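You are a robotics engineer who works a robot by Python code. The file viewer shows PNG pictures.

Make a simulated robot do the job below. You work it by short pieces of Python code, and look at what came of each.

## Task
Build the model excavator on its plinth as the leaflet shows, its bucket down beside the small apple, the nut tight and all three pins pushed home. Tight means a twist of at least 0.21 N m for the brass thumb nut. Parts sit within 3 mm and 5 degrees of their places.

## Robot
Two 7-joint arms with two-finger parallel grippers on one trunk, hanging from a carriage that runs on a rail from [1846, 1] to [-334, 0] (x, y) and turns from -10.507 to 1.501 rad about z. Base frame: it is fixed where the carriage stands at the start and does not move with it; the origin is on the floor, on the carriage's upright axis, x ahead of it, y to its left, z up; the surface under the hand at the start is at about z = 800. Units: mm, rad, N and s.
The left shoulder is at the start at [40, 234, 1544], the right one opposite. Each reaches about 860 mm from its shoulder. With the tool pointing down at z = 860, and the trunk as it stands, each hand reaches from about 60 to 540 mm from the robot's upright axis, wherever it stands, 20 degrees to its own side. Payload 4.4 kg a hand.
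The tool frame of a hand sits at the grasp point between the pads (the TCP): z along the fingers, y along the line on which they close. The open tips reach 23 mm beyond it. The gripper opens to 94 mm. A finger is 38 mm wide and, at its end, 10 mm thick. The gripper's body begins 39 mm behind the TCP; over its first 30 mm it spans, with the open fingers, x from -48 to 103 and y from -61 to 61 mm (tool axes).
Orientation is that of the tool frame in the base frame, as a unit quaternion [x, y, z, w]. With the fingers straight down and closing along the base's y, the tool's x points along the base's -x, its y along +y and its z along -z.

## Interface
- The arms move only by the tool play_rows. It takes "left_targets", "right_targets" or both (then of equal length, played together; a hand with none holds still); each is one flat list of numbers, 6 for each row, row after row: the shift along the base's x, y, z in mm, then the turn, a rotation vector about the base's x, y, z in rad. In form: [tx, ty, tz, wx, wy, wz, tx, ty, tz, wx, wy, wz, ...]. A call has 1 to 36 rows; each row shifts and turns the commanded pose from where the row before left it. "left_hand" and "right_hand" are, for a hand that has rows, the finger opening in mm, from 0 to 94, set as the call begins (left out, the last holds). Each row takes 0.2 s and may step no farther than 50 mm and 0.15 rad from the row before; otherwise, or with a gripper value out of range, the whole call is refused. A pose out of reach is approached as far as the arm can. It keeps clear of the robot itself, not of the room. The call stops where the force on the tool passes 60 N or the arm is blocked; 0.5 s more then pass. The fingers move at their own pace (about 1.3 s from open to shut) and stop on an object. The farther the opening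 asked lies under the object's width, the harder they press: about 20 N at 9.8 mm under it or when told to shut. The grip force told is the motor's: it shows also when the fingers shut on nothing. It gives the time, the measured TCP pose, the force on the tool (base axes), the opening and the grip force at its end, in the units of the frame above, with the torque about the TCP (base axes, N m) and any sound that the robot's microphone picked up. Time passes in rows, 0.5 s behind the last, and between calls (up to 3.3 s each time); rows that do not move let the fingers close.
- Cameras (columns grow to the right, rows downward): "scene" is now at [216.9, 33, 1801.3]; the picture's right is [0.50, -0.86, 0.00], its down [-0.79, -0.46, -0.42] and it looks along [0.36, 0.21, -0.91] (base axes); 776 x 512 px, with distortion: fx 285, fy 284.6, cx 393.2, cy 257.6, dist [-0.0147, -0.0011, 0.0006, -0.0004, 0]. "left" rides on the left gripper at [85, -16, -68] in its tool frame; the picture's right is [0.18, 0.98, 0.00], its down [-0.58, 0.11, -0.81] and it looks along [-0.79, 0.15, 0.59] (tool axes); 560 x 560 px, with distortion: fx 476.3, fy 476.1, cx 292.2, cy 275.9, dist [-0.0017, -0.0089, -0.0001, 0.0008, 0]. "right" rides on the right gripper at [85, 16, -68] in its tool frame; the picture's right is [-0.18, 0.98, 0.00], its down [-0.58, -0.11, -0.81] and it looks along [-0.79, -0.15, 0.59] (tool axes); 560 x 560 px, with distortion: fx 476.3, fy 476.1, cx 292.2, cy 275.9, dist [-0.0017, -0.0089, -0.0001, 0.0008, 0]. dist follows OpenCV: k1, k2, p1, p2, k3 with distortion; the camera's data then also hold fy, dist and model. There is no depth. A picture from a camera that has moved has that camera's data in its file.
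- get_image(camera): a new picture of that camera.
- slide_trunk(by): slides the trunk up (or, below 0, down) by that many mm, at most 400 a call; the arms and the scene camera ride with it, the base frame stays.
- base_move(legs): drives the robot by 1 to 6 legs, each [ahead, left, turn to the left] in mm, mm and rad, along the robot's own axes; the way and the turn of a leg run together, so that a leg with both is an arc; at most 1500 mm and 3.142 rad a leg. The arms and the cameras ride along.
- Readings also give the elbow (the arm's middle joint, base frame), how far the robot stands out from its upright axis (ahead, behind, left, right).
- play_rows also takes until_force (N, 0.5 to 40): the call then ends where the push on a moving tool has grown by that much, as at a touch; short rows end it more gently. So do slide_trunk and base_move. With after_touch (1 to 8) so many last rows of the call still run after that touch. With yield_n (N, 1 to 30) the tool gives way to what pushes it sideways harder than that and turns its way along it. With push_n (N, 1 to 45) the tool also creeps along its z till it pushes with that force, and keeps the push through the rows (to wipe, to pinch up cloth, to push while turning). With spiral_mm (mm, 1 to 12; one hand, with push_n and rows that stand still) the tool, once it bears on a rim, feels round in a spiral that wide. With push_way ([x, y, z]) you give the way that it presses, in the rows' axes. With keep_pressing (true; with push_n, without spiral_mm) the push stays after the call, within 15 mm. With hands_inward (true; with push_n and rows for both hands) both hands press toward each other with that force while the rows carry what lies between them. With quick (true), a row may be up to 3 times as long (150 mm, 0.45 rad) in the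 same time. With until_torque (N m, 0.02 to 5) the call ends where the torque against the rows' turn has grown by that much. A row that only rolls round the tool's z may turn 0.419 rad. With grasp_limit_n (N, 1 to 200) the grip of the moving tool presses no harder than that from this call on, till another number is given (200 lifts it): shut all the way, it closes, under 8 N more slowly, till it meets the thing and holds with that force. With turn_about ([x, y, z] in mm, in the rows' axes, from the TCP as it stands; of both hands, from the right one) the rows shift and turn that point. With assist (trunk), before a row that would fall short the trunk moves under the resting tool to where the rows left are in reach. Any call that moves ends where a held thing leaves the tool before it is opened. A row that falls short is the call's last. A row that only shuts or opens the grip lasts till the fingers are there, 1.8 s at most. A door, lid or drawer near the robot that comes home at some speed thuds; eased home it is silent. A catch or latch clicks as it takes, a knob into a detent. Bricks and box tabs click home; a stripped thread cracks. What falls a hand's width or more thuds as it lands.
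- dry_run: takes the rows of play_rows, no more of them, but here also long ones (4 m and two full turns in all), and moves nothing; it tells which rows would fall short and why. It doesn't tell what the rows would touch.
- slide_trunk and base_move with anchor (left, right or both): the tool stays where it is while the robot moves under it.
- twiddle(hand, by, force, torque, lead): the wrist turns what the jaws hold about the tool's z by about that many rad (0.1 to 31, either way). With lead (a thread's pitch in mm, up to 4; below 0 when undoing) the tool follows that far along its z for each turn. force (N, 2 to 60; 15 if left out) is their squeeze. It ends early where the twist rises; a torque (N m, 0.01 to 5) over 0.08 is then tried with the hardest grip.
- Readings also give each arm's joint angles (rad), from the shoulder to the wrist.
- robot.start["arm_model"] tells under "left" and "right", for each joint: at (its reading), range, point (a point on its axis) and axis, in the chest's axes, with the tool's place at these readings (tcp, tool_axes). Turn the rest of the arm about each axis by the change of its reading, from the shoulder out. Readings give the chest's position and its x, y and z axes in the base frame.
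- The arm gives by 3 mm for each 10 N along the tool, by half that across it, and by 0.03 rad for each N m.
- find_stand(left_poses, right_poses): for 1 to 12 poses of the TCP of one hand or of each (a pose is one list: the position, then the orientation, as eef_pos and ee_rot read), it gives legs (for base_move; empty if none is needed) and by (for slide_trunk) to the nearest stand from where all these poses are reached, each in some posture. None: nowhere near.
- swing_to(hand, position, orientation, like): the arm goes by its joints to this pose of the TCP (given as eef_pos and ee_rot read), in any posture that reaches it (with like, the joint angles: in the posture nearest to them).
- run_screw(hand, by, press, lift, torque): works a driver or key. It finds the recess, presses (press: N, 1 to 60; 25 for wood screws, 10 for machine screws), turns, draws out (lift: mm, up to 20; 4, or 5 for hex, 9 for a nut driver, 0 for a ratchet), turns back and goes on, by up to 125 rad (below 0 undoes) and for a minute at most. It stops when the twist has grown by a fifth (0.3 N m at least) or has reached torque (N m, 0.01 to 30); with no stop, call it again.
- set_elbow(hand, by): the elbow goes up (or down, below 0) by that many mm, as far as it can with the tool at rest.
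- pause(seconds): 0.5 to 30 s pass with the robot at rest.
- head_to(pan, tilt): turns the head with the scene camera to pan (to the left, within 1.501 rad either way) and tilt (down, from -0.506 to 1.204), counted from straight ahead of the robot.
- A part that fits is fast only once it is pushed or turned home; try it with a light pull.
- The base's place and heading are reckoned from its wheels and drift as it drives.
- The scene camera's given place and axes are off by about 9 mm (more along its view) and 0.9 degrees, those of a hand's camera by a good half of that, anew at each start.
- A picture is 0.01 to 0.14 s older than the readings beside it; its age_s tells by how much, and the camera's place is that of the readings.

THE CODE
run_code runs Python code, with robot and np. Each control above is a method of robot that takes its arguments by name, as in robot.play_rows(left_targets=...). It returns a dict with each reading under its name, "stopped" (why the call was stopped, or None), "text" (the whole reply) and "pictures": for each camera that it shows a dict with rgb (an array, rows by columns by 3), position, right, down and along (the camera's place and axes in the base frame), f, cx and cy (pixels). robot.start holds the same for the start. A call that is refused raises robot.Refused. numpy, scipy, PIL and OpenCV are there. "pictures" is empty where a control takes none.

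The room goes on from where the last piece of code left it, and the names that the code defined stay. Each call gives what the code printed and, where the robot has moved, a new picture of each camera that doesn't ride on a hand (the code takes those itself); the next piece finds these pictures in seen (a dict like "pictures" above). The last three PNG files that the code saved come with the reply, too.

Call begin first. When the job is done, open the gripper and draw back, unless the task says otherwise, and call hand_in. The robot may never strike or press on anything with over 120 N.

Request:
begin()

```text
The code runs in /workdir/runs/start0.
time: 0.0
left_eef_pos: [531.9, 335.0, 1116.3]
left_ee_rot: [0.0, 1.0, 0.001, 0.0]
left_force: [0.0, 0.2, -0.1]
left_torque: [-0.01, 0.01, -0.01]
left_grip_width: 94.2
left_gripper_force: 0.0
left_joint angles: [0.419, 0.389, -0.218, 1.438, 0.452, -1.78, 0.154]
left_elbow: [209.5, 369.4, 1239.3]
right_eef_pos: [581.2, -130.1, 1120.0]
right_ee_rot: [-0.001, 1.0, 0.0, 0.0]
right_force: [0.1, 0.2, 0.1]
right_torque: [-0.01, 0.01, -0.01]
right_grip_width: 94.4
right_gripper_force: 0.1
right_joint angles: [0.808, 0.305, -0.972, 1.229, 0.794, -1.573, 0.696]
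right_elbow: [318.6, -321.8, 1304.3]
trunk travel left (down, up): [-681.0, 89.0]
robot x, y, heading: [2.6, 1.2, 0.002]
stands out: [634.0, 94.0, 441.0, 407.0]
chest position: [0.6, -0.6, 1543.7]
chest axes: [[1.0, 0.0, 0.0], [0.0, 1.0, 0.0], [0.0, 0.0, 1.0]]
head pan, tilt: [0.525, 1.138]
at 0 s; pictures: scene
```

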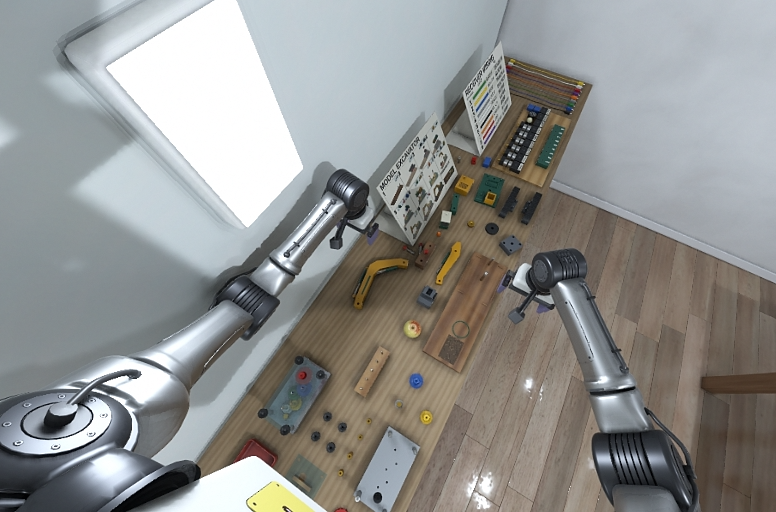

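```python
import json
from PIL import Image
s=robot.start
for k,v in s.items():
    if k not in('pictures',): print(k, v)
for k,v in s['pictures'].items():
    print(k,{a:b for a,b in v.items() if a!='rgb'})
for c in ['left','right']:
    r=robot.get_image(camera=c)
    p=r['pictures'][c]
    Image.fromarray(p['rgb']).save(c+'.png')
    print({a:b for a,b in p.items() if a!='rgb'})
Image.fromarray(s['pictures']['scene']['rgb']).resize((1552,1024),Image.LANCZOS).save('scene.png')
```

```text
stopped None
text time: 0.0
left_eef_pos: [531.9, 335.0, 1116.3]
left_ee_rot: [0.0, 1.0, 0.001, 0.0]
left_force: [0.0, 0.2, -0.1]
left_torque: [-0.01, 0.01, -0.01]
left_grip_width: 94.2
left_gripper_force: 0.0
left_joint angles: [0.419, 0.389, -0.218, 1.438, 0.452, -1.78, 0.154]
left_elbow: [209.5, 369.4, 1239.3]
right_eef_pos: [581.2, -130.1, 1120.0]
right_ee_rot: [-0.001, 1.0, 0.0, 0.0]
right_force: [0.1, 0.2, 0.1]
right_torque: [-0.01, 0.01, -0.01]
right_grip_width: 94.4
right_gripper_force: 0.1
right_joint angles: [0.808, 0.305, -0.972, 1.229, 0.794, -1.573, 0.696]
right_elbow: [318.6, -321.8, 1304.3]
trunk travel left (down, up): [-681.0, 89.0]
robot x, y, heading: [2.6, 1.2, 0.002]
stands out: [634.0, 94.0, 441.0, 407.0]
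chest position: [0.6, -0.6, 1543.7]
chest axes: [[1.0, 0.0, 0.0], [0.0, 1.0, 0.0], [0.0, 0.0, 1.0]]
head pan, tilt: [0.525, 1.138]
time 0.0
left_eef_pos [531.9, 335.0, 1116.3]
left_ee_rot [0.0, 1.0, 0.001, 0.0]
left_force [0.0, 0.2, -0.1]
left_torque [-0.01, 0.01, -0.01]
left_grip_width 94.2
left_gripper_force 0.0
left_joint angles [0.419, 0.389, -0.218, 1.438, 0.452, -1.78, 0.154]
left_elbow [209.5, 369.4, 1239.3]
right_eef_pos [581.2, -130.1, 1120.0]
right_ee_rot [-0.001, 1.0, 0.0, 0.0]
right_force [0.1, 0.2, 0.1]
right_torque [-0.01, 0.01, -0.01]
right_grip_width 94.4
right_gripper_force 0.1
right_joint angles [0.808, 0.305, -0.972, 1.229, 0.794, -1.573, 0.696]
right_elbow [318.6, -321.8, 1304.3]
trunk travel left (down, up) [-681.0, 89.0]
robot x, y, heading [2.6, 1.2, 0.002]
stands out [634.0, 94.0, 441.0, 407.0]
chest position [0.6, -0.6, 1543.7]
chest axes [[1.0, 0.0, 0.0], [0.0, 1.0, 0.0], [0.0, 0.0, 1.0]]
head pan, tilt [0.525, 1.138]
arm_model {'left': {'at': [0.41958, 0.38938, -0.21886, 1.43867, 0.45169, -1.78058, 0.15307], 'range': [[-1.15192, 2.96706], [-0.40143, 2.56563], [-2.56563, 2.56563], [0.03491, 2.51327], [-2.86234, 2.86234], [-2.00713, 2.00713], [-3.00197, 3.00197]], 'point': [[40.0, 161.4, 0.0], [40.0, 234.3, 0.0], [82.3, 277.0, -94.9], [210.1, 370.2, -306.3], [318.6, 367.3, -312.1], [532.6, 334.3, -266.0], [532.6, 334.3, -321.0]], 'axis': [[0.0, -1.0, 0.0], [0.9132, 0.0, 0.4074], [-0.3769, -0.3796, 0.8449], [-0.0474, -0.9031, -0.4269], [-0.9666, 0.1491, -0.2083], [-0.1525, -0.9883, 0.0], [-0.0001, 0.0, 1.0]], 'slides': [False, False, False, False, False, False, False], 'tcp': [532.6, 334.3, -428.0], 'tool_axes': [[-1.0, 0.0, -0.0001], [0.0, 1.0, 0.0], [0.0001, 0.0, -1.0]]}, 'right': {'at': [0.80774, 0.30543, -0.97162, 1.22854, 0.79482, -1.57202, 0.69569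], 'range': [[-1.15192, 2.96706], [-0.40143, 2.56563], [-2.56563, 2.56563], [0.03491, 2.51327], [-2.86234, 2.86234], [-2.00713, 2.00713], [-3.00197, 3.00197]], 'point': [[40.0, -161.4, 0.0], [40.0, -234.4, 0.0], [117.4, -268.1, -74.0], [315.9, -322.3, -239.5], [410.2, -272.7, -261.2], [580.1, -130.8, -261.0], [580.1, -130.8, -316.0]], 'axis': [[0.0, -1.0, 0.0], [-0.6912, 0.0, -0.7227], [0.6892, -0.3007, -0.6592], [0.4482, -0.5378, 0.714], [0.7675, 0.641, 0.0011], [0.641, -0.7675, 0.0003], [0.0001, -0.0003, -1.0]], 'slides': [False, False, False, False, False, False, False], 'tcp': [580.1, -130.9, -423.0], 'tool_axes': [[-1.0, -0.0001, -0.0001], [-0.0001, 1.0, -0.0003], [0.0001, -0.0003, -1.0]]}}
scene {'position': array([ 216.9,   33. , 1801.3]), 'right': array([ 0.502 , -0.8649,  0.    ]), 'down': array([-0.7852, -0.4558, -0.4192]), 'along': array([ 0.3626,  0.2105, -0.9079]), 'f': 285.0, 'cx': 393.2, 'cy': 257.6, 'fy': 284.6, 'dist': array([-0.0147, -0.0011,  0.0006, -0.0004,  0.    ]), 'model': 'radial', 'age_s': 0.027}
right {'position': array([ 493.5, -115.2, 1189.8]), 'right': array([ 0.1839,  0.9829, -0.0017]), 'down': array([ 0.581 , -0.1072,  0.8068]), 'along': array([ 0.7929, -0.1495, -0.5908]), 'f': 476.3, 'cx': 292.2, 'cy': 275.9, 'fy': 476.1, 'dist': array([-0.0017, -0.0089, -0.0001,  0.0008,  0.    ]), 'model': 'radial', 'age_s': 0.043}
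left {'position': array([ 447.3,  318. , 1185. ]), 'right': array([-1.837e-01,  9.830e-01, -1.000e-04]), 'down': array([0.5818, 0.1088, 0.806 ]), 'along': array([ 0.7924,  0.148 , -0.5919]), 'f': 476.3, 'cx': 292.2, 'cy': 275.9, 'fy': 476.1, 'dist': array([-0.0017, -0.0089, -0.0001,  0.0008,  0.    ]), 'model': 'radial', 'age_s': 0.028}
{'position': array([ 447.3,  318. , 1185. ]), 'right': array([-1.837e-01,  9.830e-01, -1.000e-04]), 'down': array([0.5818, 0.1088, 0.806 ]), 'along': array([ 0.7924,  0.148 , -0.5919]), 'f': 476.3, 'cx': 292.2, 'cy': 275.9, 'fy': 476.1, 'dist': array([-0.0017, -0.0089, -0.0001,  0.0008,  0.    ]), 'model': 'radial', 'age_s': 0.028}
{'position': array([ 493.5, -115.2, 1189.8]), 'right': array([ 0.1839,  0.9829, -0.0017]), 'down': array([ 0.581 , -0.1072,  0.8068]), 'along': array([ 0.7929, -0.1495, -0.5908]), 'f': 476.3, 'cx': 292.2, 'cy': 275.9, 'fy': 476.1, 'dist': array([-0.0017, -0.0089, -0.0001,  0.0008,  0.    ]), 'model': 'radial', 'age_s': 0.043}
at 0 s; pictures: left.png, right.png, scene.png
```

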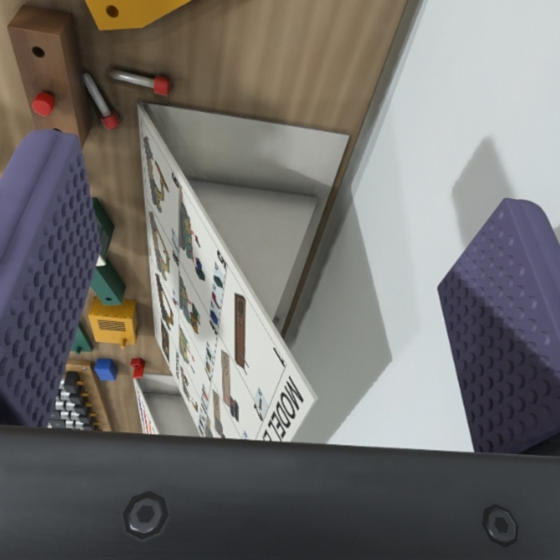

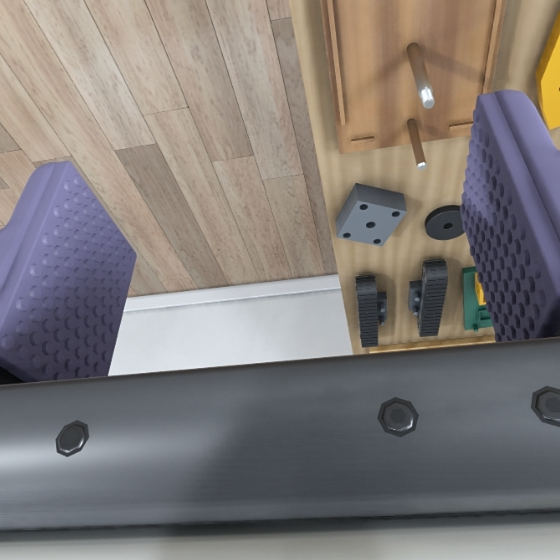

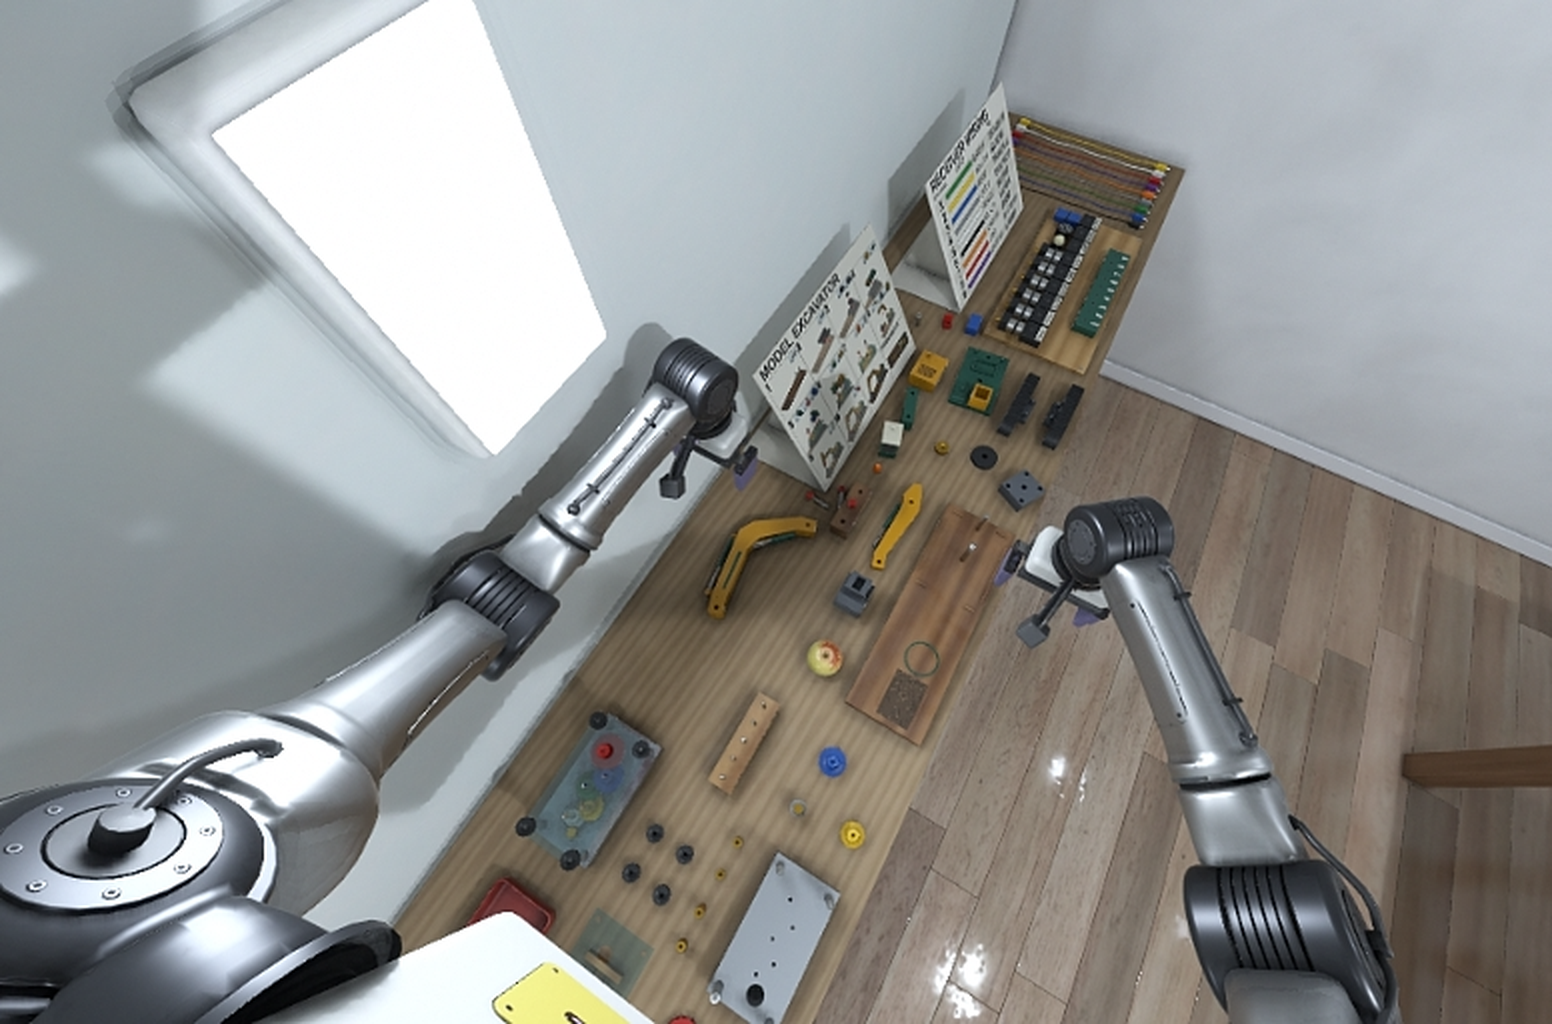

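```python
import cv2
from scipy.spatial.transform import Rotation as Rot
from PIL import Image, ImageDraw
np.set_printoptions(precision=3,suppress=True,linewidth=160)
def Kd(p):
    return np.array([[p['f'],0,p['cx']],[0,p['fy'],p['cy']],[0,0,1.]]),np.array(p['dist'],float)
def Rcam(p):
    M=np.array([p['right'],p['down'],p['along']],float).T
    u,s,vt=np.linalg.svd(M); return u@vt
def ray(p,uv):
    K,d=Kd(p)
    n=cv2.undistortPoints(np.array(uv,float).reshape(-1,1,2),K,d).reshape(-1,2)
    v=np.c_[n,np.ones(len(n))]@Rcam(p).T
    return v/np.linalg.norm(v,axis=1)[:,None]
def bp(p,uv,z):
    v=ray(p,uv); o=np.array(p['position'],float)
    t=(z-o[2])/v[:,2]
    r=o+v*t[:,None]
    return r[0] if np.ndim(uv)==1 else r
def proj(p,X):
    X=np.array(X,float); one=X.ndim==1; X=X.reshape(-1,3)
    c=(X-np.array(p['position']))@Rcam(p)
    K,d=Kd(p)
    x=c[:,0]/c[:,2]; y=c[:,1]/c[:,2]; r2=x*x+y*y
    f=1+d[0]*r2+d[1]*r2*r2+d[4]*r2**3
    xd=x*f+2*d[2]*x*y+d[3]*(r2+2*x*x); yd=y*f+d[2]*(r2+2*y*y)+2*d[3]*x*y
    uv=np.c_[K[0,0]*xd+K[0,2],K[1,1]*yd+K[1,2]]
    uv[c[:,2]<=0]=-1e4
    return uv[0] if one else uv
def tri(obs):
    A=np.zeros((3,3)); b=np.zeros(3)
    for p,uv in obs:
        v=ray(p,uv)[0]; M=np.eye(3)-np.outer(v,v); A+=M; b+=M@np.array(p['position'])
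    X=np.linalg.solve(A,b)
    return X,[round(float(np.linalg.norm(proj(p,X)-np.array(uv))),1) for p,uv in obs]
def ortho(p,x0,x1,y0,y1,z,s=2,grid=50,fn=None):
    xs=x0+(np.arange(int((x1-x0)*s))+.5)/s; ys=y1-(np.arange(int((y1-y0)*s))+.5)/s
    XX,YY=np.meshgrid(xs,ys)
    uv=proj(p,np.c_[XX.ravel(),YY.ravel(),np.full(XX.size,z)]).astype(np.float32)
    im=cv2.remap(p['rgb'],uv[:,0].reshape(XX.shape),uv[:,1].reshape(XX.shape),cv2.INTER_CUBIC)
    im=np.ascontiguousarray(im)
    if grid:
        for x in np.arange(np.ceil(x0/grid)*grid,x1,grid):
            u=int((x-x0)*s); cv2.line(im,(u,0),(u,8),(255,255,0),1); cv2.putText(im,'%d'%x,(u+2,20),0,0.4,(255,255,0),1)
            for y in np.arange(np.ceil(y0/grid)*grid,y1,grid):
                cv2.drawMarker(im,(u,int((y1-y)*s)),(0,255,255),cv2.MARKER_CROSS,5,1)
        for y in np.arange(np.ceil(y0/grid)*grid,y1,grid):
            v=int((y1-y)*s); cv2.putText(im,'%d'%y,(2,v-2),0,0.4,(255,255,0),1)
    if fn: Image.fromarray(im).save(fn)
    return im
p=robot.start['pictures']['scene']
ortho(p,-150,1350,-200,600,800,1,100,'o.png');
```

```text
at 0 s; pictures: o.png
```

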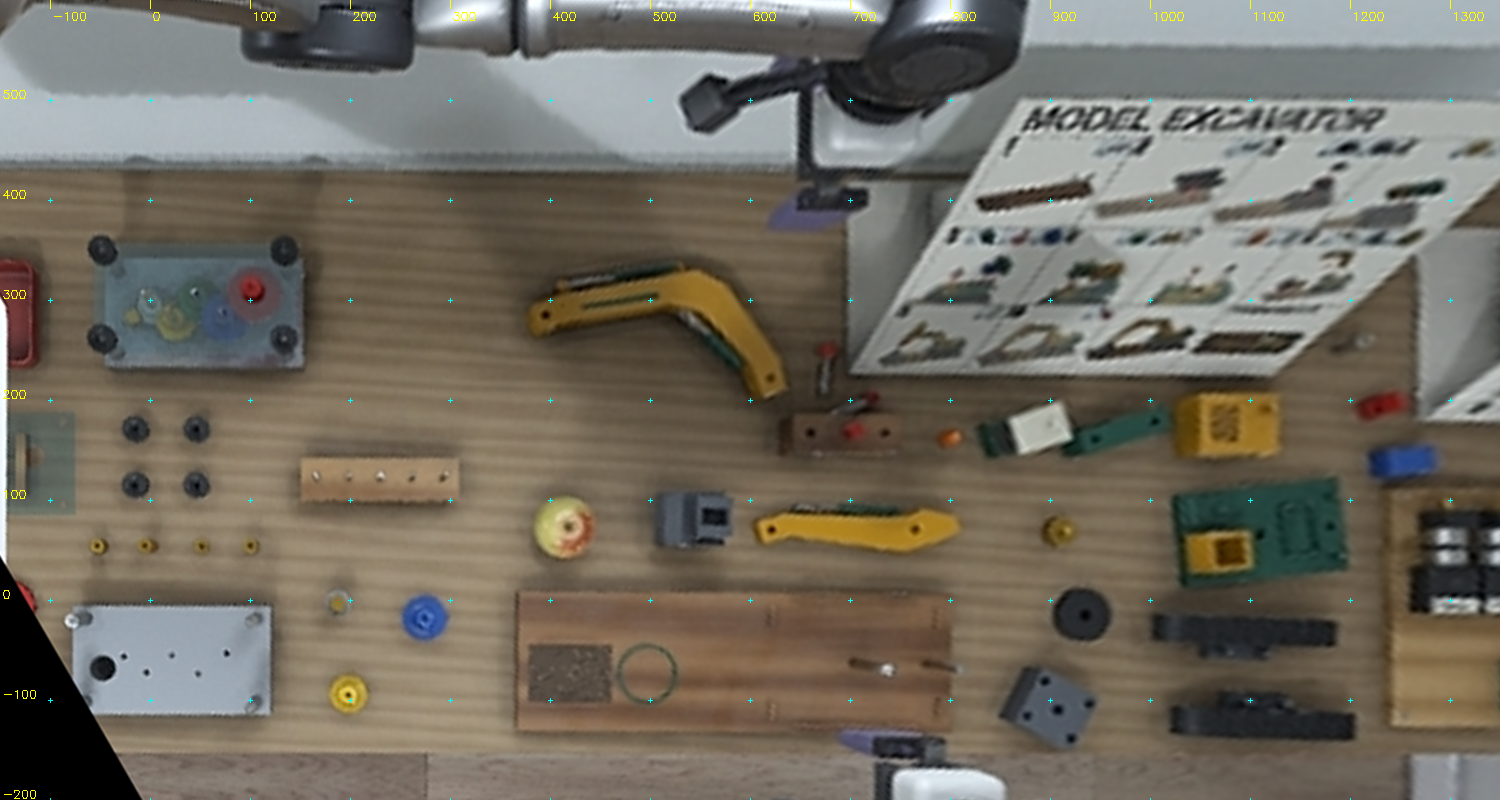

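```python
ps=robot.start['pictures']['scene']; pl=robot.start['pictures']['left']; pr=robot.start['pictures']['right']
print(tri([(ps,(376,186)),(pl,(316,400))]))
print(tri([(ps,(412.5,245)),(pl,(139,102))]))
print(bp(pl,(139,102),800), bp(pl,(350,135),800), bp(pl,(420,0),800),bp(pl,(285,340),800))
# stud tops
print(tri([(ps,(486,274)),(pr,(427,100))]))
print(tri([(ps,(421.5+5,251.5)),(pl,(42,103))]))
r=robot.head_to(pan=0.6,tilt=0.5)
print(r['text'])
```

```text
(array([ 691.315,  373.91 , 1084.203]), [1.0, 5.8])
(array([703.845, 228.264, 815.418]), [2.2, 11.1])
[724.661 227.428 800.   ] [724.485 426.953 800.   ] [594.56  444.686 800.   ] [1143.027  435.705  800.   ]
(array([675.631, -62.444, 923.818]), [1.8, 10.6])
(array([689.002, 162.984, 853.868]), [2.7, 14.7])
time: 1.4
left_eef_pos: [531.9, 335.0, 1116.3]
left_ee_rot: [0.0, 1.0, 0.001, 0.0]
left_force: [-0.2, -0.1, 0.1]
left_torque: [-0.01, 0.03, 0.0]
left_grip_width: 94.2
left_gripper_force: 0.1
left_joint angles: [0.419, 0.389, -0.218, 1.438, 0.452, -1.78, 0.154]
left_elbow: [209.5, 369.4, 1239.3]
right_eef_pos: [581.2, -130.1, 1120.0]
right_ee_rot: [-0.001, 1.0, 0.0, 0.0]
right_force: [0.7, 0.2, 0.3]
right_torque: [0.0, -0.03, -0.03]
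right_grip_width: 94.4
right_gripper_force: 0.0
right_joint angles: [0.808, 0.305, -0.972, 1.229, 0.794, -1.573, 0.696]
right_elbow: [318.6, -321.8, 1304.3]
trunk travel left (down, up): [-681.0, 89.0]
robot x, y, heading: [2.6, 1.2, 0.002]
stands out: [634.0, 94.0, 441.0, 407.0]
chest position: [0.6, -0.6, 1543.7]
chest axes: [[1.0, 0.0, 0.0], [0.0, 1.0, 0.0], [0.0, 0.0, 1.0]]
head pan, tilt: [0.6, 0.501]
at 1 s; pictures: scene
```

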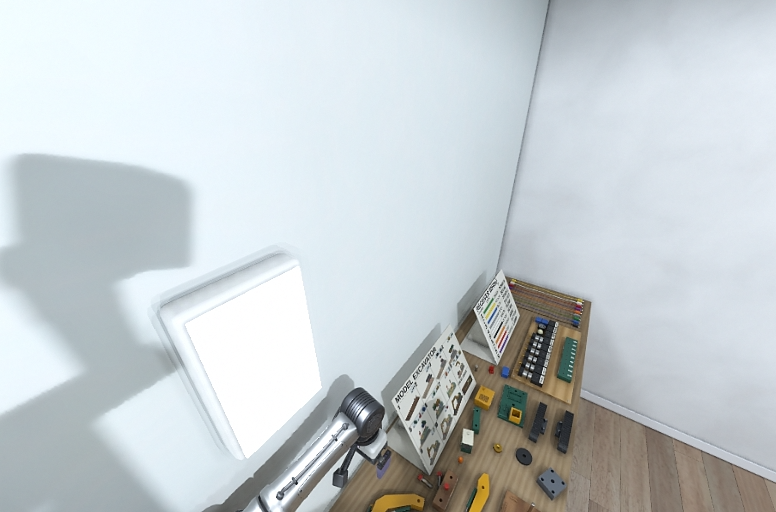

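```python
S=dict(robot.start)
def upd(r):
    for k,v in r.items():
        if k not in('pictures','text'): S[k]=v
    return r
upd(r)
def pos(h): return np.array(S[h+'_eef_pos'],float)
def rot(h): return Rot.from_quat(S[h+'_ee_rot']).as_matrix()
def Rz(a): return Rot.from_rotvec([0,0,a]).as_matrix()
def Rx(a): return Rot.from_rotvec([a,0,0]).as_matrix()
def Ry(a): return Rot.from_rotvec([0,a,0]).as_matrix()
D=np.pi/180
R0=np.diag([-1.,1,-1])
def Rd(yaw,pitch=0,roll=0):
    # yaw: way the camera looks (deg); pitch>0: fingers lean to point along that way; roll about that way
    return Rz(yaw*D)@Ry(-pitch*D)@Rx(roll*D)@R0
def quat(R): return Rot.from_matrix(R).as_quat().tolist()
def st(h,r=None):
    R=rot(h); yaw=np.degrees(np.arctan2(R[1,1],R[0,1]))-90
    print(h,'t',S['time'],'pos',pos(h),'yaw %.1f'%((yaw+180)%360-180),'z',R[:,2],'F',S[h+'_force'],'T',S[h+'_torque'],'w',S[h+'_grip_width'],'gf',S[h+'_gripper_force'],'stop',S.get('stopped'))
    print('    j',S[h+'_joint angles'],'elb',S[h+'_elbow'],'out',S['stands out'],'base',S['robot x, y, heading'],'chest z',S['chest position'][2])
    if r is not None: extra(r)
KNOWN=('time','left_','right_','trunk travel','robot x','stands out','chest ','head pan')
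def extra(r):
    for l in r['text'].split('\n'):
        if not l.startswith(KNOWN): print('   >>',l)
def mkrows(p0,Ra,p1,Rb,step=40,astep=0.12,nmin=1):
    d=np.array(p1,float)-p0; w=Rot.from_matrix(Rb@Ra.T).as_rotvec()
    n=max(nmin,int(np.ceil(np.linalg.norm(d)/step)),int(np.ceil(np.linalg.norm(w)/astep)))
    return [list(d/n)+list(w/n)]*n
def play(h,rows,hand=None,**kw):
    r=None
    for i in range(0,len(rows),36):
        a={h+'_targets':[float(x) for row in rows[i:i+36] for x in row]}
        if hand is not None: a[h+'_hand']=float(hand)
        r=upd(robot.play_rows(**a,**kw))
        if r['stopped']: break
    return r
def dry(h,rows):
    r=robot.dry_run(**{h+'_targets':[float(x) for row in rows for x in row]})
    return r['text']
def go(h,p=None,R=None,hand=None,step=40,astep=0.12,v=True,**kw):
    p=pos(h) if p is None else np.array(p,float); R=rot(h) if R is None else R
    r=play(h,mkrows(pos(h),rot(h),p,R,step,astep),hand,**kw)
    if v: st(h,r)
    elif r['stopped']: st(h,r)
    return r
def dgo(h,p,R=None):
    R=rot(h) if R is None else R
    print(dry(h,mkrows(pos(h),rot(h),p,R,45,0.14)[:36]))
def mv(h,d,w=(0,0,0),step=40,astep=0.12,hand=None,v=True,**kw):
    d=np.array(d,float); w=np.array(w,float)
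    n=max(1,int(np.ceil(np.linalg.norm(d)/step)),int(np.ceil(np.linalg.norm(w)/astep)))
    r=play(h,[list(d/n)+list(w/n)]*n,hand,**kw)
    if v or r['stopped']: st(h,r)
    return r
P={}
def snap(c,name=None,sc=2,flip=None,save=True):
    r=robot.get_image(camera=c); p=r['pictures'][c]
    p['S']={k:v for k,v in S.items() if k!='arm_model'}
    if name: P[name]=p
    if save:
        im=Image.fromarray(p['rgb']); im=im.resize((int(im.width*sc),int(im.height*sc)),Image.LANCZOS)
        if flip: im=im.rotate(180)
        im.save((name or c)+'.png')
    return p
print(robot.get_image(camera='scene').keys())
def wallpt(p,uv,y):
    v=ray(p,uv)[0];o=np.array(p['position']);return o+v*(y-o[1])/v[1]
for uv in [(107,67),(303,168),(247,227),(58,45)]: print(wallpt(ps,uv,450))
dgo('left',(430,200,1200))
```

```text
dict_keys(['stopped', 'text', 'taken', 'pictures'])
[ 330.682  450.    1618.651]
[ 516.111  450.    1287.189]
[ 328.679  450.    1291.118]
[ 309.69   450.    1651.115]
every row is in reach
at 1 s; pictures: scene
```

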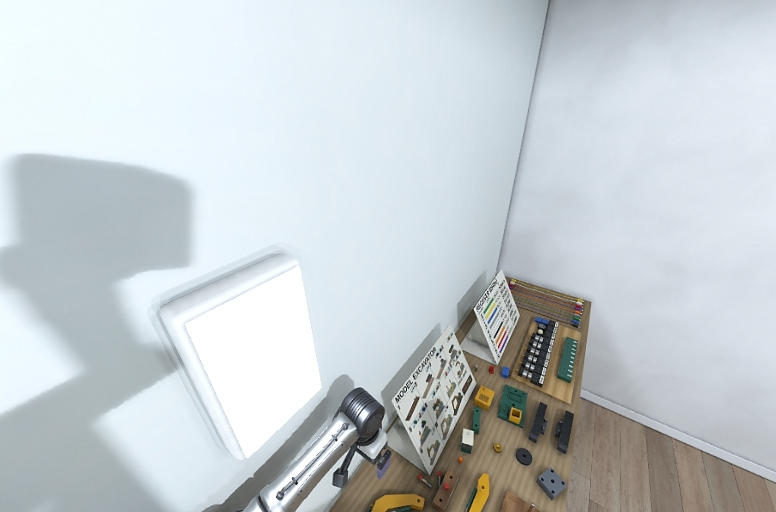

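```python
p=seen['scene']
a=bp(p,(582,399),0); b=bp(p,(770,478),0); print(a,b)
xw=(a[0]+b[0])/2
for uv in [(549,0),(525,130),(500,265)]:
    v=ray(p,uv)[0];o=np.array(p['position']);print(o+v*(xw-o[0])/v[0])
print(bp(p,(591,301),800),bp(p,(510,277),800))
r=robot.set_elbow(hand='left',by=-40); upd(r); st('left',r)
go('left',(500,280,1130))
go('left',(450,220,1160))
```

```text
[2066.678 -330.849    0.   ] [ 2095.051 -1294.06     -0.   ]
[2080.865  432.687 2288.725]
[2080.865  427.408 1724.45 ]
[2080.865  413.58   858.305]
[2063.173 -153.208  800.   ] [2061.067  328.977  800.   ]
left t 2.4 pos [ 531.7  335.5 1116.1] yaw 0.0 z [ 0.     0.002 -1.   ] F [-0.1, -0.6, -1.0] T [0.01, 0.0, -0.03] w 94.2 gf 0.0 stop None
    j [0.4, 0.253, -0.035, 1.438, 0.257, -1.834, 0.002] elb [208.8, 329.1, 1223.3] out [634.0, 94.0, 396.0, 407.0] base [2.6, 1.2, 0.002] chest z 1544.0
   >> left hand out of reach, approached as far as the arm can: row 1
left t 3.4 pos [ 501.6  279.2 1130.6] yaw 0.0 z [ 0.002  0.002 -1.   ] F [-0.8, -0.4, -0.9] T [0.01, 0.01, 0.06] w 94.2 gf 0.1 stop None
    j [0.325, 0.188, -0.08, 1.628, 0.216, -1.934, 0.096] elb [187.5, 303.3, 1206.3] out [635.0, 94.0, 361.0, 407.0] base [2.6, 1.2, 0.002] chest z 1544.1
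   >> left joints allow a turn about the tool's z of: [3.665, -1.92]
left t 4.5 pos [ 448.8  219.2 1158.9] yaw 0.0 z [ 0.002  0.004 -1.   ] F [-0.4, -0.3, -0.6] T [-0.03, 0.03, 0.0] w 94.2 gf 0.1 stop None
    j [0.279, 0.318, -0.337, 1.878, 0.424, -2.014, 0.45] elb [168.5, 342.0, 1206.5] out [634.0, 94.0, 413.0, 407.0] base [2.6, 1.2, 0.002] chest z 1543.8
   >> left joints allow a turn about the tool's z of: [4.014, -2.443]
at 4 s; pictures: scene
```

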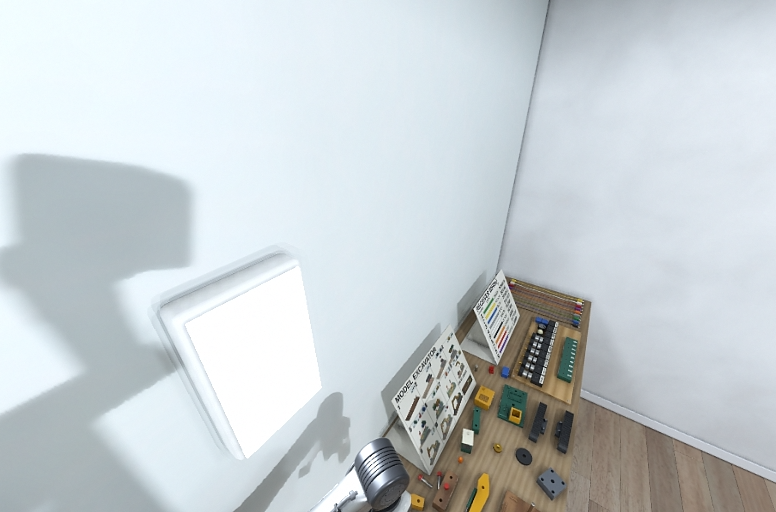

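```python
dgo('left',(560,220,1250),Rd(0,50))
go('left',(560,220,1250),Rd(0,50))
r=upd(robot.set_elbow(hand='left',by=-40)); st('left',r)
dgo('left',(600,220,1480),Rd(0,100))
```

```text
every row is in reach
left t 6.4 pos [ 560.3  220.8 1251.7] yaw -0.1 z [ 0.765 -0.004 -0.644] F [0.0, 0.0, -0.5] T [-0.01, -0.03, 0.0] w 94.2 gf 0.1 stop None
    j [0.321, 0.394, -0.386, 1.976, 0.113, -1.318, 0.51] elb [179.7, 367.2, 1221.3] out [634.0, 94.0, 442.0, 407.0] base [2.6, 1.2, 0.002] chest z 1543.5
   >> left joints allow a turn about the tool's z of: [5.236, -1.571]
left t 7.5 pos [ 561.   220.5 1250.8] yaw -0.1 z [ 0.765 -0.004 -0.644] F [0.0, 0.8, -0.1] T [0.0, -0.01, 0.01] w 94.2 gf 0.0 stop None
    j [0.26, 0.215, -0.216, 1.974, 0.052, -1.332, 0.29] elb [163.7, 309.8, 1196.0] out [634.0, 94.0, 372.0, 407.0] base [2.6, 1.2, 0.002] chest z 1543.7
every row is in reach
at 7 s; pictures: scene
```

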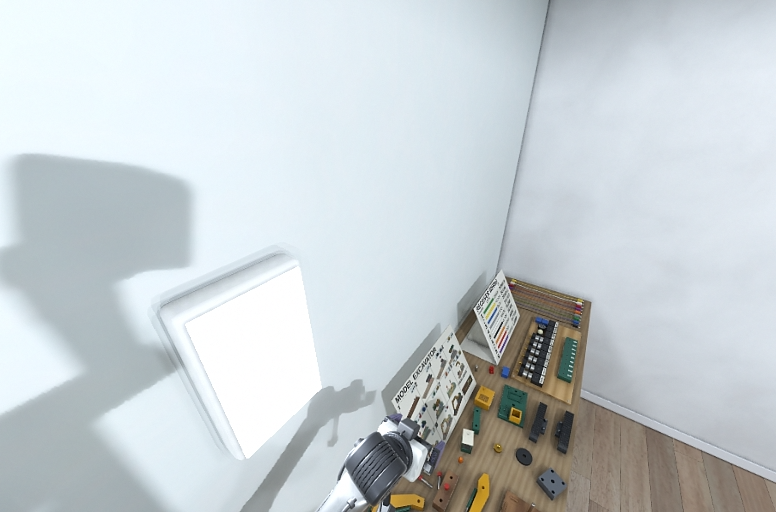

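```python
r=upd(robot.set_elbow(hand='left',by=-20)); st('left',r)
def safe_left(p,R,n=4,lim=385):
    p0=pos('left');Ra=rot('left'); w=Rot.from_matrix(R@Ra.T).as_rotvec()
    for i in range(1,n+1):
        r=go('left',p0+(np.array(p)-p0)*i/n,Rot.from_rotvec(w*i/n).as_matrix()@Ra,v=False)
        print(i,pos('left'),S['left_elbow'],S['stands out'])
        if r['stopped']: break
        if S['stands out'][2]>lim:
            r=upd(robot.set_elbow(hand='left',by=-30)); print('  elbow',S['left_elbow'],S['stands out'])
            if S['stands out'][2]>lim+15: break
    st('left')
safe_left((600,220,1480),Rd(0,100),5)
```

```text
left t 8.1 pos [ 560.3  219.8 1250.7] yaw -0.1 z [ 0.764 -0.005 -0.645] F [0.5, -0.5, 0.7] T [0.0, -0.03, 0.05] w 94.2 gf 0.1 stop None
    j [0.241, 0.117, -0.134, 1.974, 0.021, -1.335, 0.175] elb [159.3, 272.2, 1186.9] out [634.0, 94.0, 331.0, 407.0] base [2.6, 1.3, 0.002] chest z 1544.0
1 [ 568.3  221.2 1296. ] [166.1, 276.1, 1191.8] [634.0, 94.0, 333.0, 407.0]
2 [ 576.8  217.2 1341.6] [172.4, 268.9, 1196.8] [634.0, 94.0, 329.0, 407.0]
3 [ 582.8  220.  1388.5] [182.7, 271.3, 1196.9] [634.0, 94.0, 328.0, 407.0]
4 [ 591.   220.8 1436.2] [203.4, 274.2, 1205.5] [634.0, 94.0, 328.0, 407.0]
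5 [ 603.   219.  1480.1] [218.9, 261.9, 1213.7] [634.0, 94.0, 317.0, 407.0]
left t 12.5 pos [ 603.   219.  1480.1] yaw 0.1 z [0.986 0.003 0.168] F [-0.1, 0.8, -0.2] T [0.0, 0.0, 0.04] w 94.2 gf 0.1 stop None
    j [0.419, 0.084, -0.108, 2.072, -0.127, -0.756, 0.206] elb [218.9, 261.9, 1213.7] out [634.0, 94.0, 317.0, 407.0] base [2.6, 1.2, 0.002] chest z 1543.9
at 12 s; pictures: scene
```

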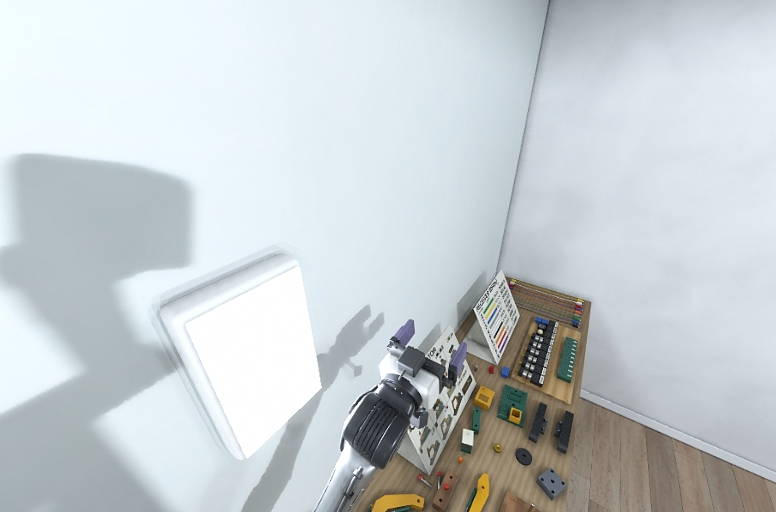

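```python
r=upd(robot.base_move(legs=[[480,0,0]])); st('right',r)
r=upd(robot.head_to(pan=0.3,tilt=1.2))
def camR(h,R):
    pc=np.array([85,16 if h=='right' else -16,-68.])
    return R@pc
dgo('right',(905,20,1090),Rd(100,15))
```

```text
right t 15.6 pos [1065.4 -136.7 1122. ] yaw -0.7 z [-0.    -0.002 -1.   ] F [-0.2, -0.9, 0.9] T [0.0, 0.0, 0.01] w 94.4 gf 0.0 stop None
    j [0.808, 0.305, -0.972, 1.229, 0.794, -1.571, 0.696] elb [797.9, -325.9, 1305.9] out [634.0, 94.0, 318.0, 407.0] base [487.9, 0.9, -0.006] chest z 1544.2
every row is in reach
at 17 s; pictures: scene
```

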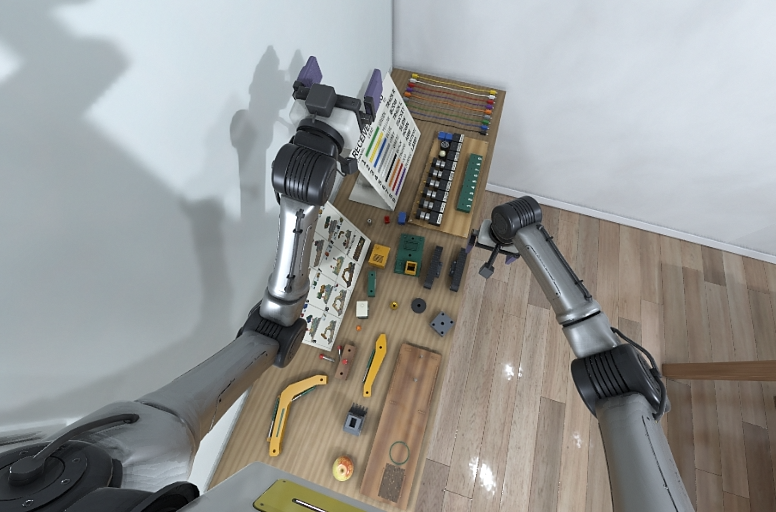

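```python
go('right',(905,20,1090),Rd(100,15))
p=snap('right','leaf0',flip=True)
print(snap('left',save=False)['position'], pos('left'))
```

```text
right t 20.5 pos [ 904.7   19.4 1089.6] yaw 100.1 z [-0.042  0.255 -0.966] F [-0.9, -0.1, -0.1] T [0.01, 0.0, -0.03] w 94.4 gf 0.0 stop None
    j [0.75, 0.302, -1.353, 1.604, 0.927, -1.304, -0.55] elb [779.6, -320.0, 1282.1] out [628.0, 94.0, 318.0, 387.0] base [488.3, 0.9, -0.006] chest z 1544.2
   >> right joints allow a turn about the tool's z of: [4.014, -2.793]
[1037.3  197.6 1383.6] [1090.9  213.9 1479.6]
at 20 s; pictures: scene, leaf0.png
```

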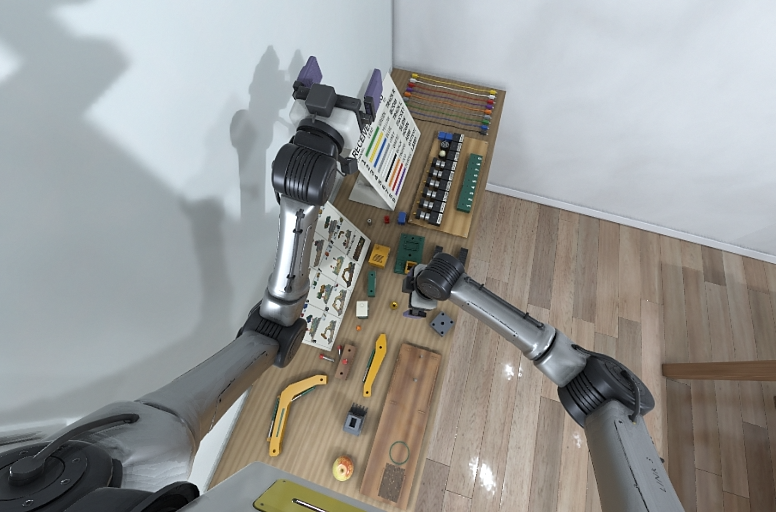

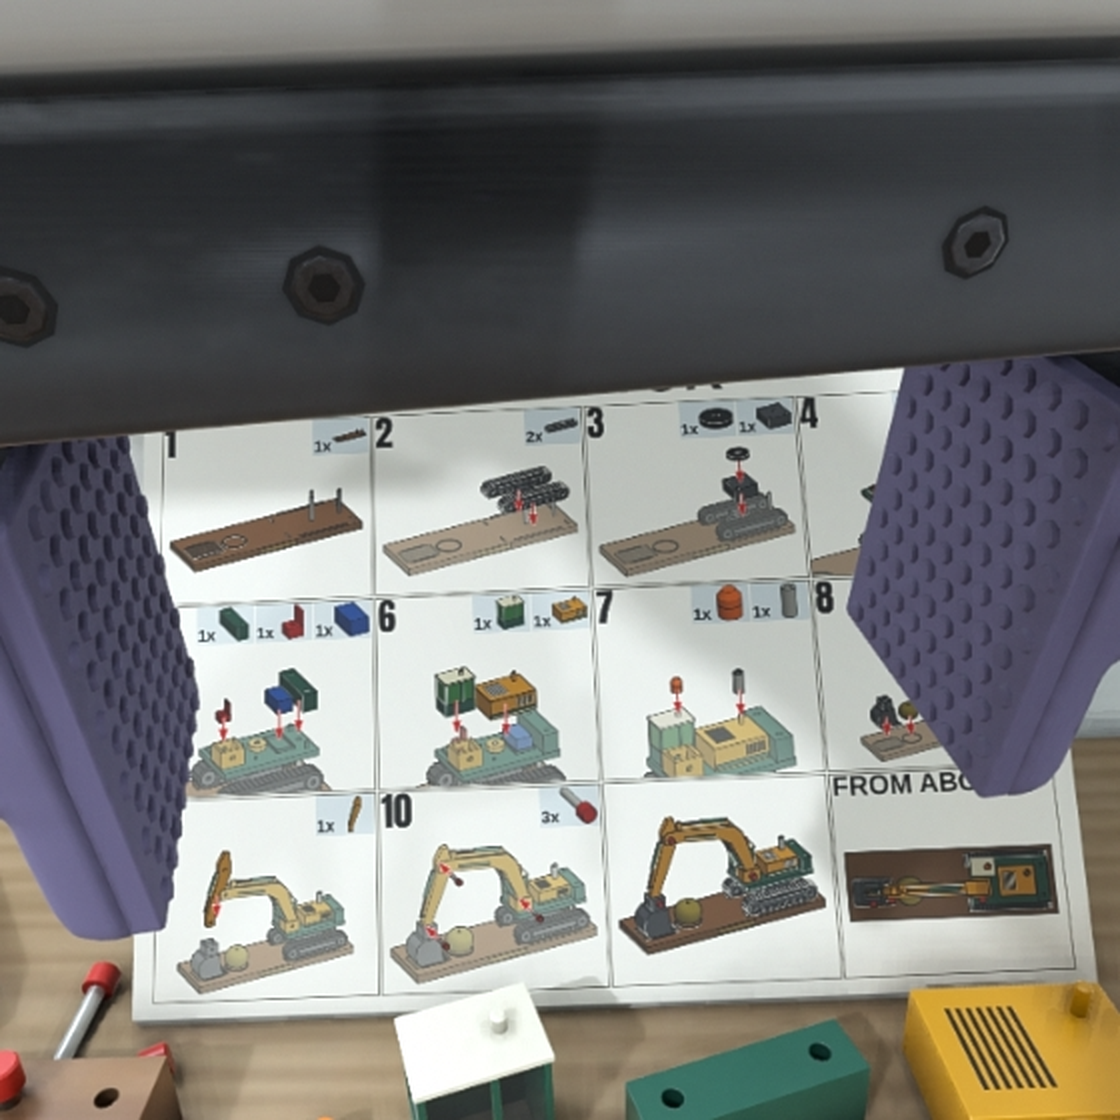

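```python
def lookpose(h,X,d,R,uv=(292,170)):
    pc=np.array([85,16 if h=='right' else -16,-68.])
    s=1 if h=='right' else -1
    right=np.array([-0.184*s,0.983,0]); down=np.array([-0.581,-0.108*s,-0.807]); al=np.array([-0.793,-0.149*s,0.591])
    v=al+right*(uv[0]-292.2)/476.3+down*(uv[1]-275.9)/476.1; v/=np.linalg.norm(v)
    return np.array(X,float)-R@(pc+v*d)
Lb=np.array([0,227,803.]); Lup=np.array([0,0.46,0.888])
def leafpt(p,uv):
    n=np.array([0,-0.888,0.46]); v=ray(p,uv)[0]; o=np.array(p['position'])
    return o+v*((Lb-o)@n)/(v@n)
p=P['leaf0']
cent={}
for name,(u,v) in dict(p1=(268,505),p2=(483,500),p3=(700,495),p5=(270,700),p6=(488,695),p7=(712,680),p9=(268,895),p10=(495,890),p11=(722,880),p12=(955,872)).items():
    cent[name]=leafpt(p,(559.5-u/2,559.5-v/2)); print(name,cent[name])
def leafimg(p,c,w=130,hh=110,s=6):
    xs=c[0]+(np.arange(w*s)-w*s/2)/s; vs=-(np.arange(hh*s)-hh*s/2)/s
    XX,VV=np.meshgrid(xs,vs)
    X=np.c_[XX.ravel(),c[1]+VV.ravel()*Lup[1],c[2]+VV.ravel()*Lup[2]]
    uv=proj(p,X).astype(np.float32)
    return cv2.remap(p['rgb'],uv[:,0].reshape(XX.shape),uv[:,1].reshape(XX.shape),cv2.INTER_LANCZOS4)
R=Rd(101,20)
print(lookpose('right',cent['p1'],195,R))
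print(S['left_elbow'])
```

```text
p1 [ 779.337  332.145 1005.975]
p2 [ 877.577  331.263 1004.273]
p3 [ 976.083  330.374 1002.557]
p5 [779.266 291.512 927.536]
p6 [876.794 290.765 926.095]
p7 [976.605 291.996 928.47 ]
p9 [777.423 252.551 852.325]
p10 [876.939 251.899 851.065]
p11 [975.907 252.194 851.635]
p12 [1077.008  252.011  851.283]
[ 784.156  266.14  1065.74 ]
[710.2, 260.1, 1214.7]
at 20 s; pictures: none, as the robot has not moved
```

```python
bx=S['robot x, y, heading'][0]
dgo('left',(bx+600,220,1850),Rd(0,140))
safe_left((bx+600,220,1850),Rd(0,140),5)
```

```text
every row is in reach
1 [1089.7  215.5 1553.6] [747.6, 258.8, 1237.8] [628.0, 94.0, 317.0, 386.0]
2 [1090.6  216.5 1626.4] [789.2, 257.1, 1274.5] [630.0, 94.0, 315.0, 387.0]
3 [1088.3  217.6 1700.7] [824.1, 254.9, 1316.1] [629.0, 94.0, 312.0, 387.0]
4 [1091.2  219.1 1777.4] [859.9, 251.5, 1363.2] [632.0, 94.0, 308.0, 387.0]
5 [1087.5  220.4 1851.1] [882.5, 250.6, 1416.0] [637.0, 94.0, 307.0, 386.0]
left t 24.7 pos [1087.5  220.4 1851.1] yaw -0.0 z [ 0.645 -0.005  0.765] F [-0.5, -0.1, 1.0] T [0.02, -0.01, 0.01] w 94.2 gf 0.1 stop None
    j [1.141, 0.059, -0.077, 1.785, -0.134, -0.49, 0.185] elb [882.5, 250.6, 1416.0] out [637.0, 94.0, 307.0, 386.0] base [488.3, 0.9, -0.006] chest z 1544.1
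at 25 s; pictures: scene
```

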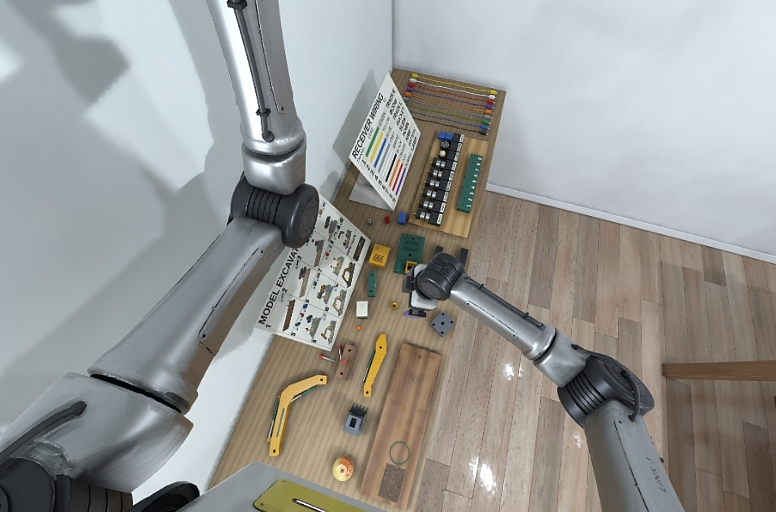

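```python
cent['p4']=cent['p3']+[99.5,0,0]; cent['p8']=cent['p7']+[99.5,0,0]
R=Rd(101,20)
for n in ['p2','p3','p4']:
    t=lookpose('right',cent[n],205,R)
    dgo('right',t,R)
    r=go('right',t,R)
    if r['stopped']: break
    p=snap('right',n,save=False)
    Image.fromarray(leafimg(p,cent[n],120,100,8)).save(n+'.png')
```

```text
every row is in reach
right t 26.3 pos [ 880.9  258.6 1070.3] yaw 101.3 z [-0.065  0.328 -0.942] F [0.2, -0.3, -0.4] T [0.03, -0.01, -0.02] w 94.4 gf 0.0 stop None
    j [0.738, -0.328, -1.379, 0.911, 0.866, -1.14, -0.607] elb [760.3, -86.3, 1293.9] out [637.0, 94.0, 307.0, 307.0] base [488.3, 0.9, -0.006] chest z 1544.2
   >> right joints allow a turn about the tool's z of: [0.175, -2.443]
right hand would fall short: row 2, 3 (row 2: the arm would meet the robot's body; short by 34.0 mm and 0.0 rad; the last pose is in reach with the trunk moved by -200.0 mm; with assist the robot looks for a place from which the rows are in reach)
right t 27.3 pos [ 913.7  256.4 1068.6] yaw 101.2 z [-0.062  0.331 -0.941] F [0.6, -0.7, 1.0] T [-0.03, 0.05, -0.01] w 94.4 gf 0.1 stop None
    j [0.812, -0.37, -1.407, 0.75, 0.99, -1.075, -0.703] elb [777.0, -71.6, 1315.5] out [637.0, 94.0, 307.0, 309.0] base [488.3, 0.9, -0.006] chest z 1544.2
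   >> right hand out of reach, approached as far as the arm can: row 2 (row 2: the arm would meet the robot's body; short by 35.0 mm and 0.0 rad)
   >> right joints allow a turn about the tool's z of: [0.0, -2.269]
right hand would fall short: row 1, 2, 3, 4 (row 1: the arm would meet the robot's body; short by 42.0 mm and 0.0 rad; no clear posture reaches the last pose from here; with assist the robot looks for a place from which the rows are in reach)
right t 27.5 pos [ 913.8  256.6 1068.8] yaw 101.1 z [-0.062  0.331 -0.941] F [0.7, 1.2, 0.0] T [0.0, 0.01, -0.04] w 94.4 gf 0.1 stop None
    j [0.812, -0.37, -1.407, 0.75, 0.99, -1.075, -0.703] elb [777.0, -71.6, 1315.5] out [637.0, 94.0, 307.0, 309.0] base [488.3, 0.9, -0.006] chest z 1544.2
   >> right hand out of reach, approached as far as the arm can: row 1 (row 1: the arm would meet the robot's body; short by 34.0 mm and 0.0 rad)
   >> right joints allow a turn about the tool's z of: [0.0, -2.269]
at 28 s; pictures: scene, p2.png, p3.png, p4.png
```

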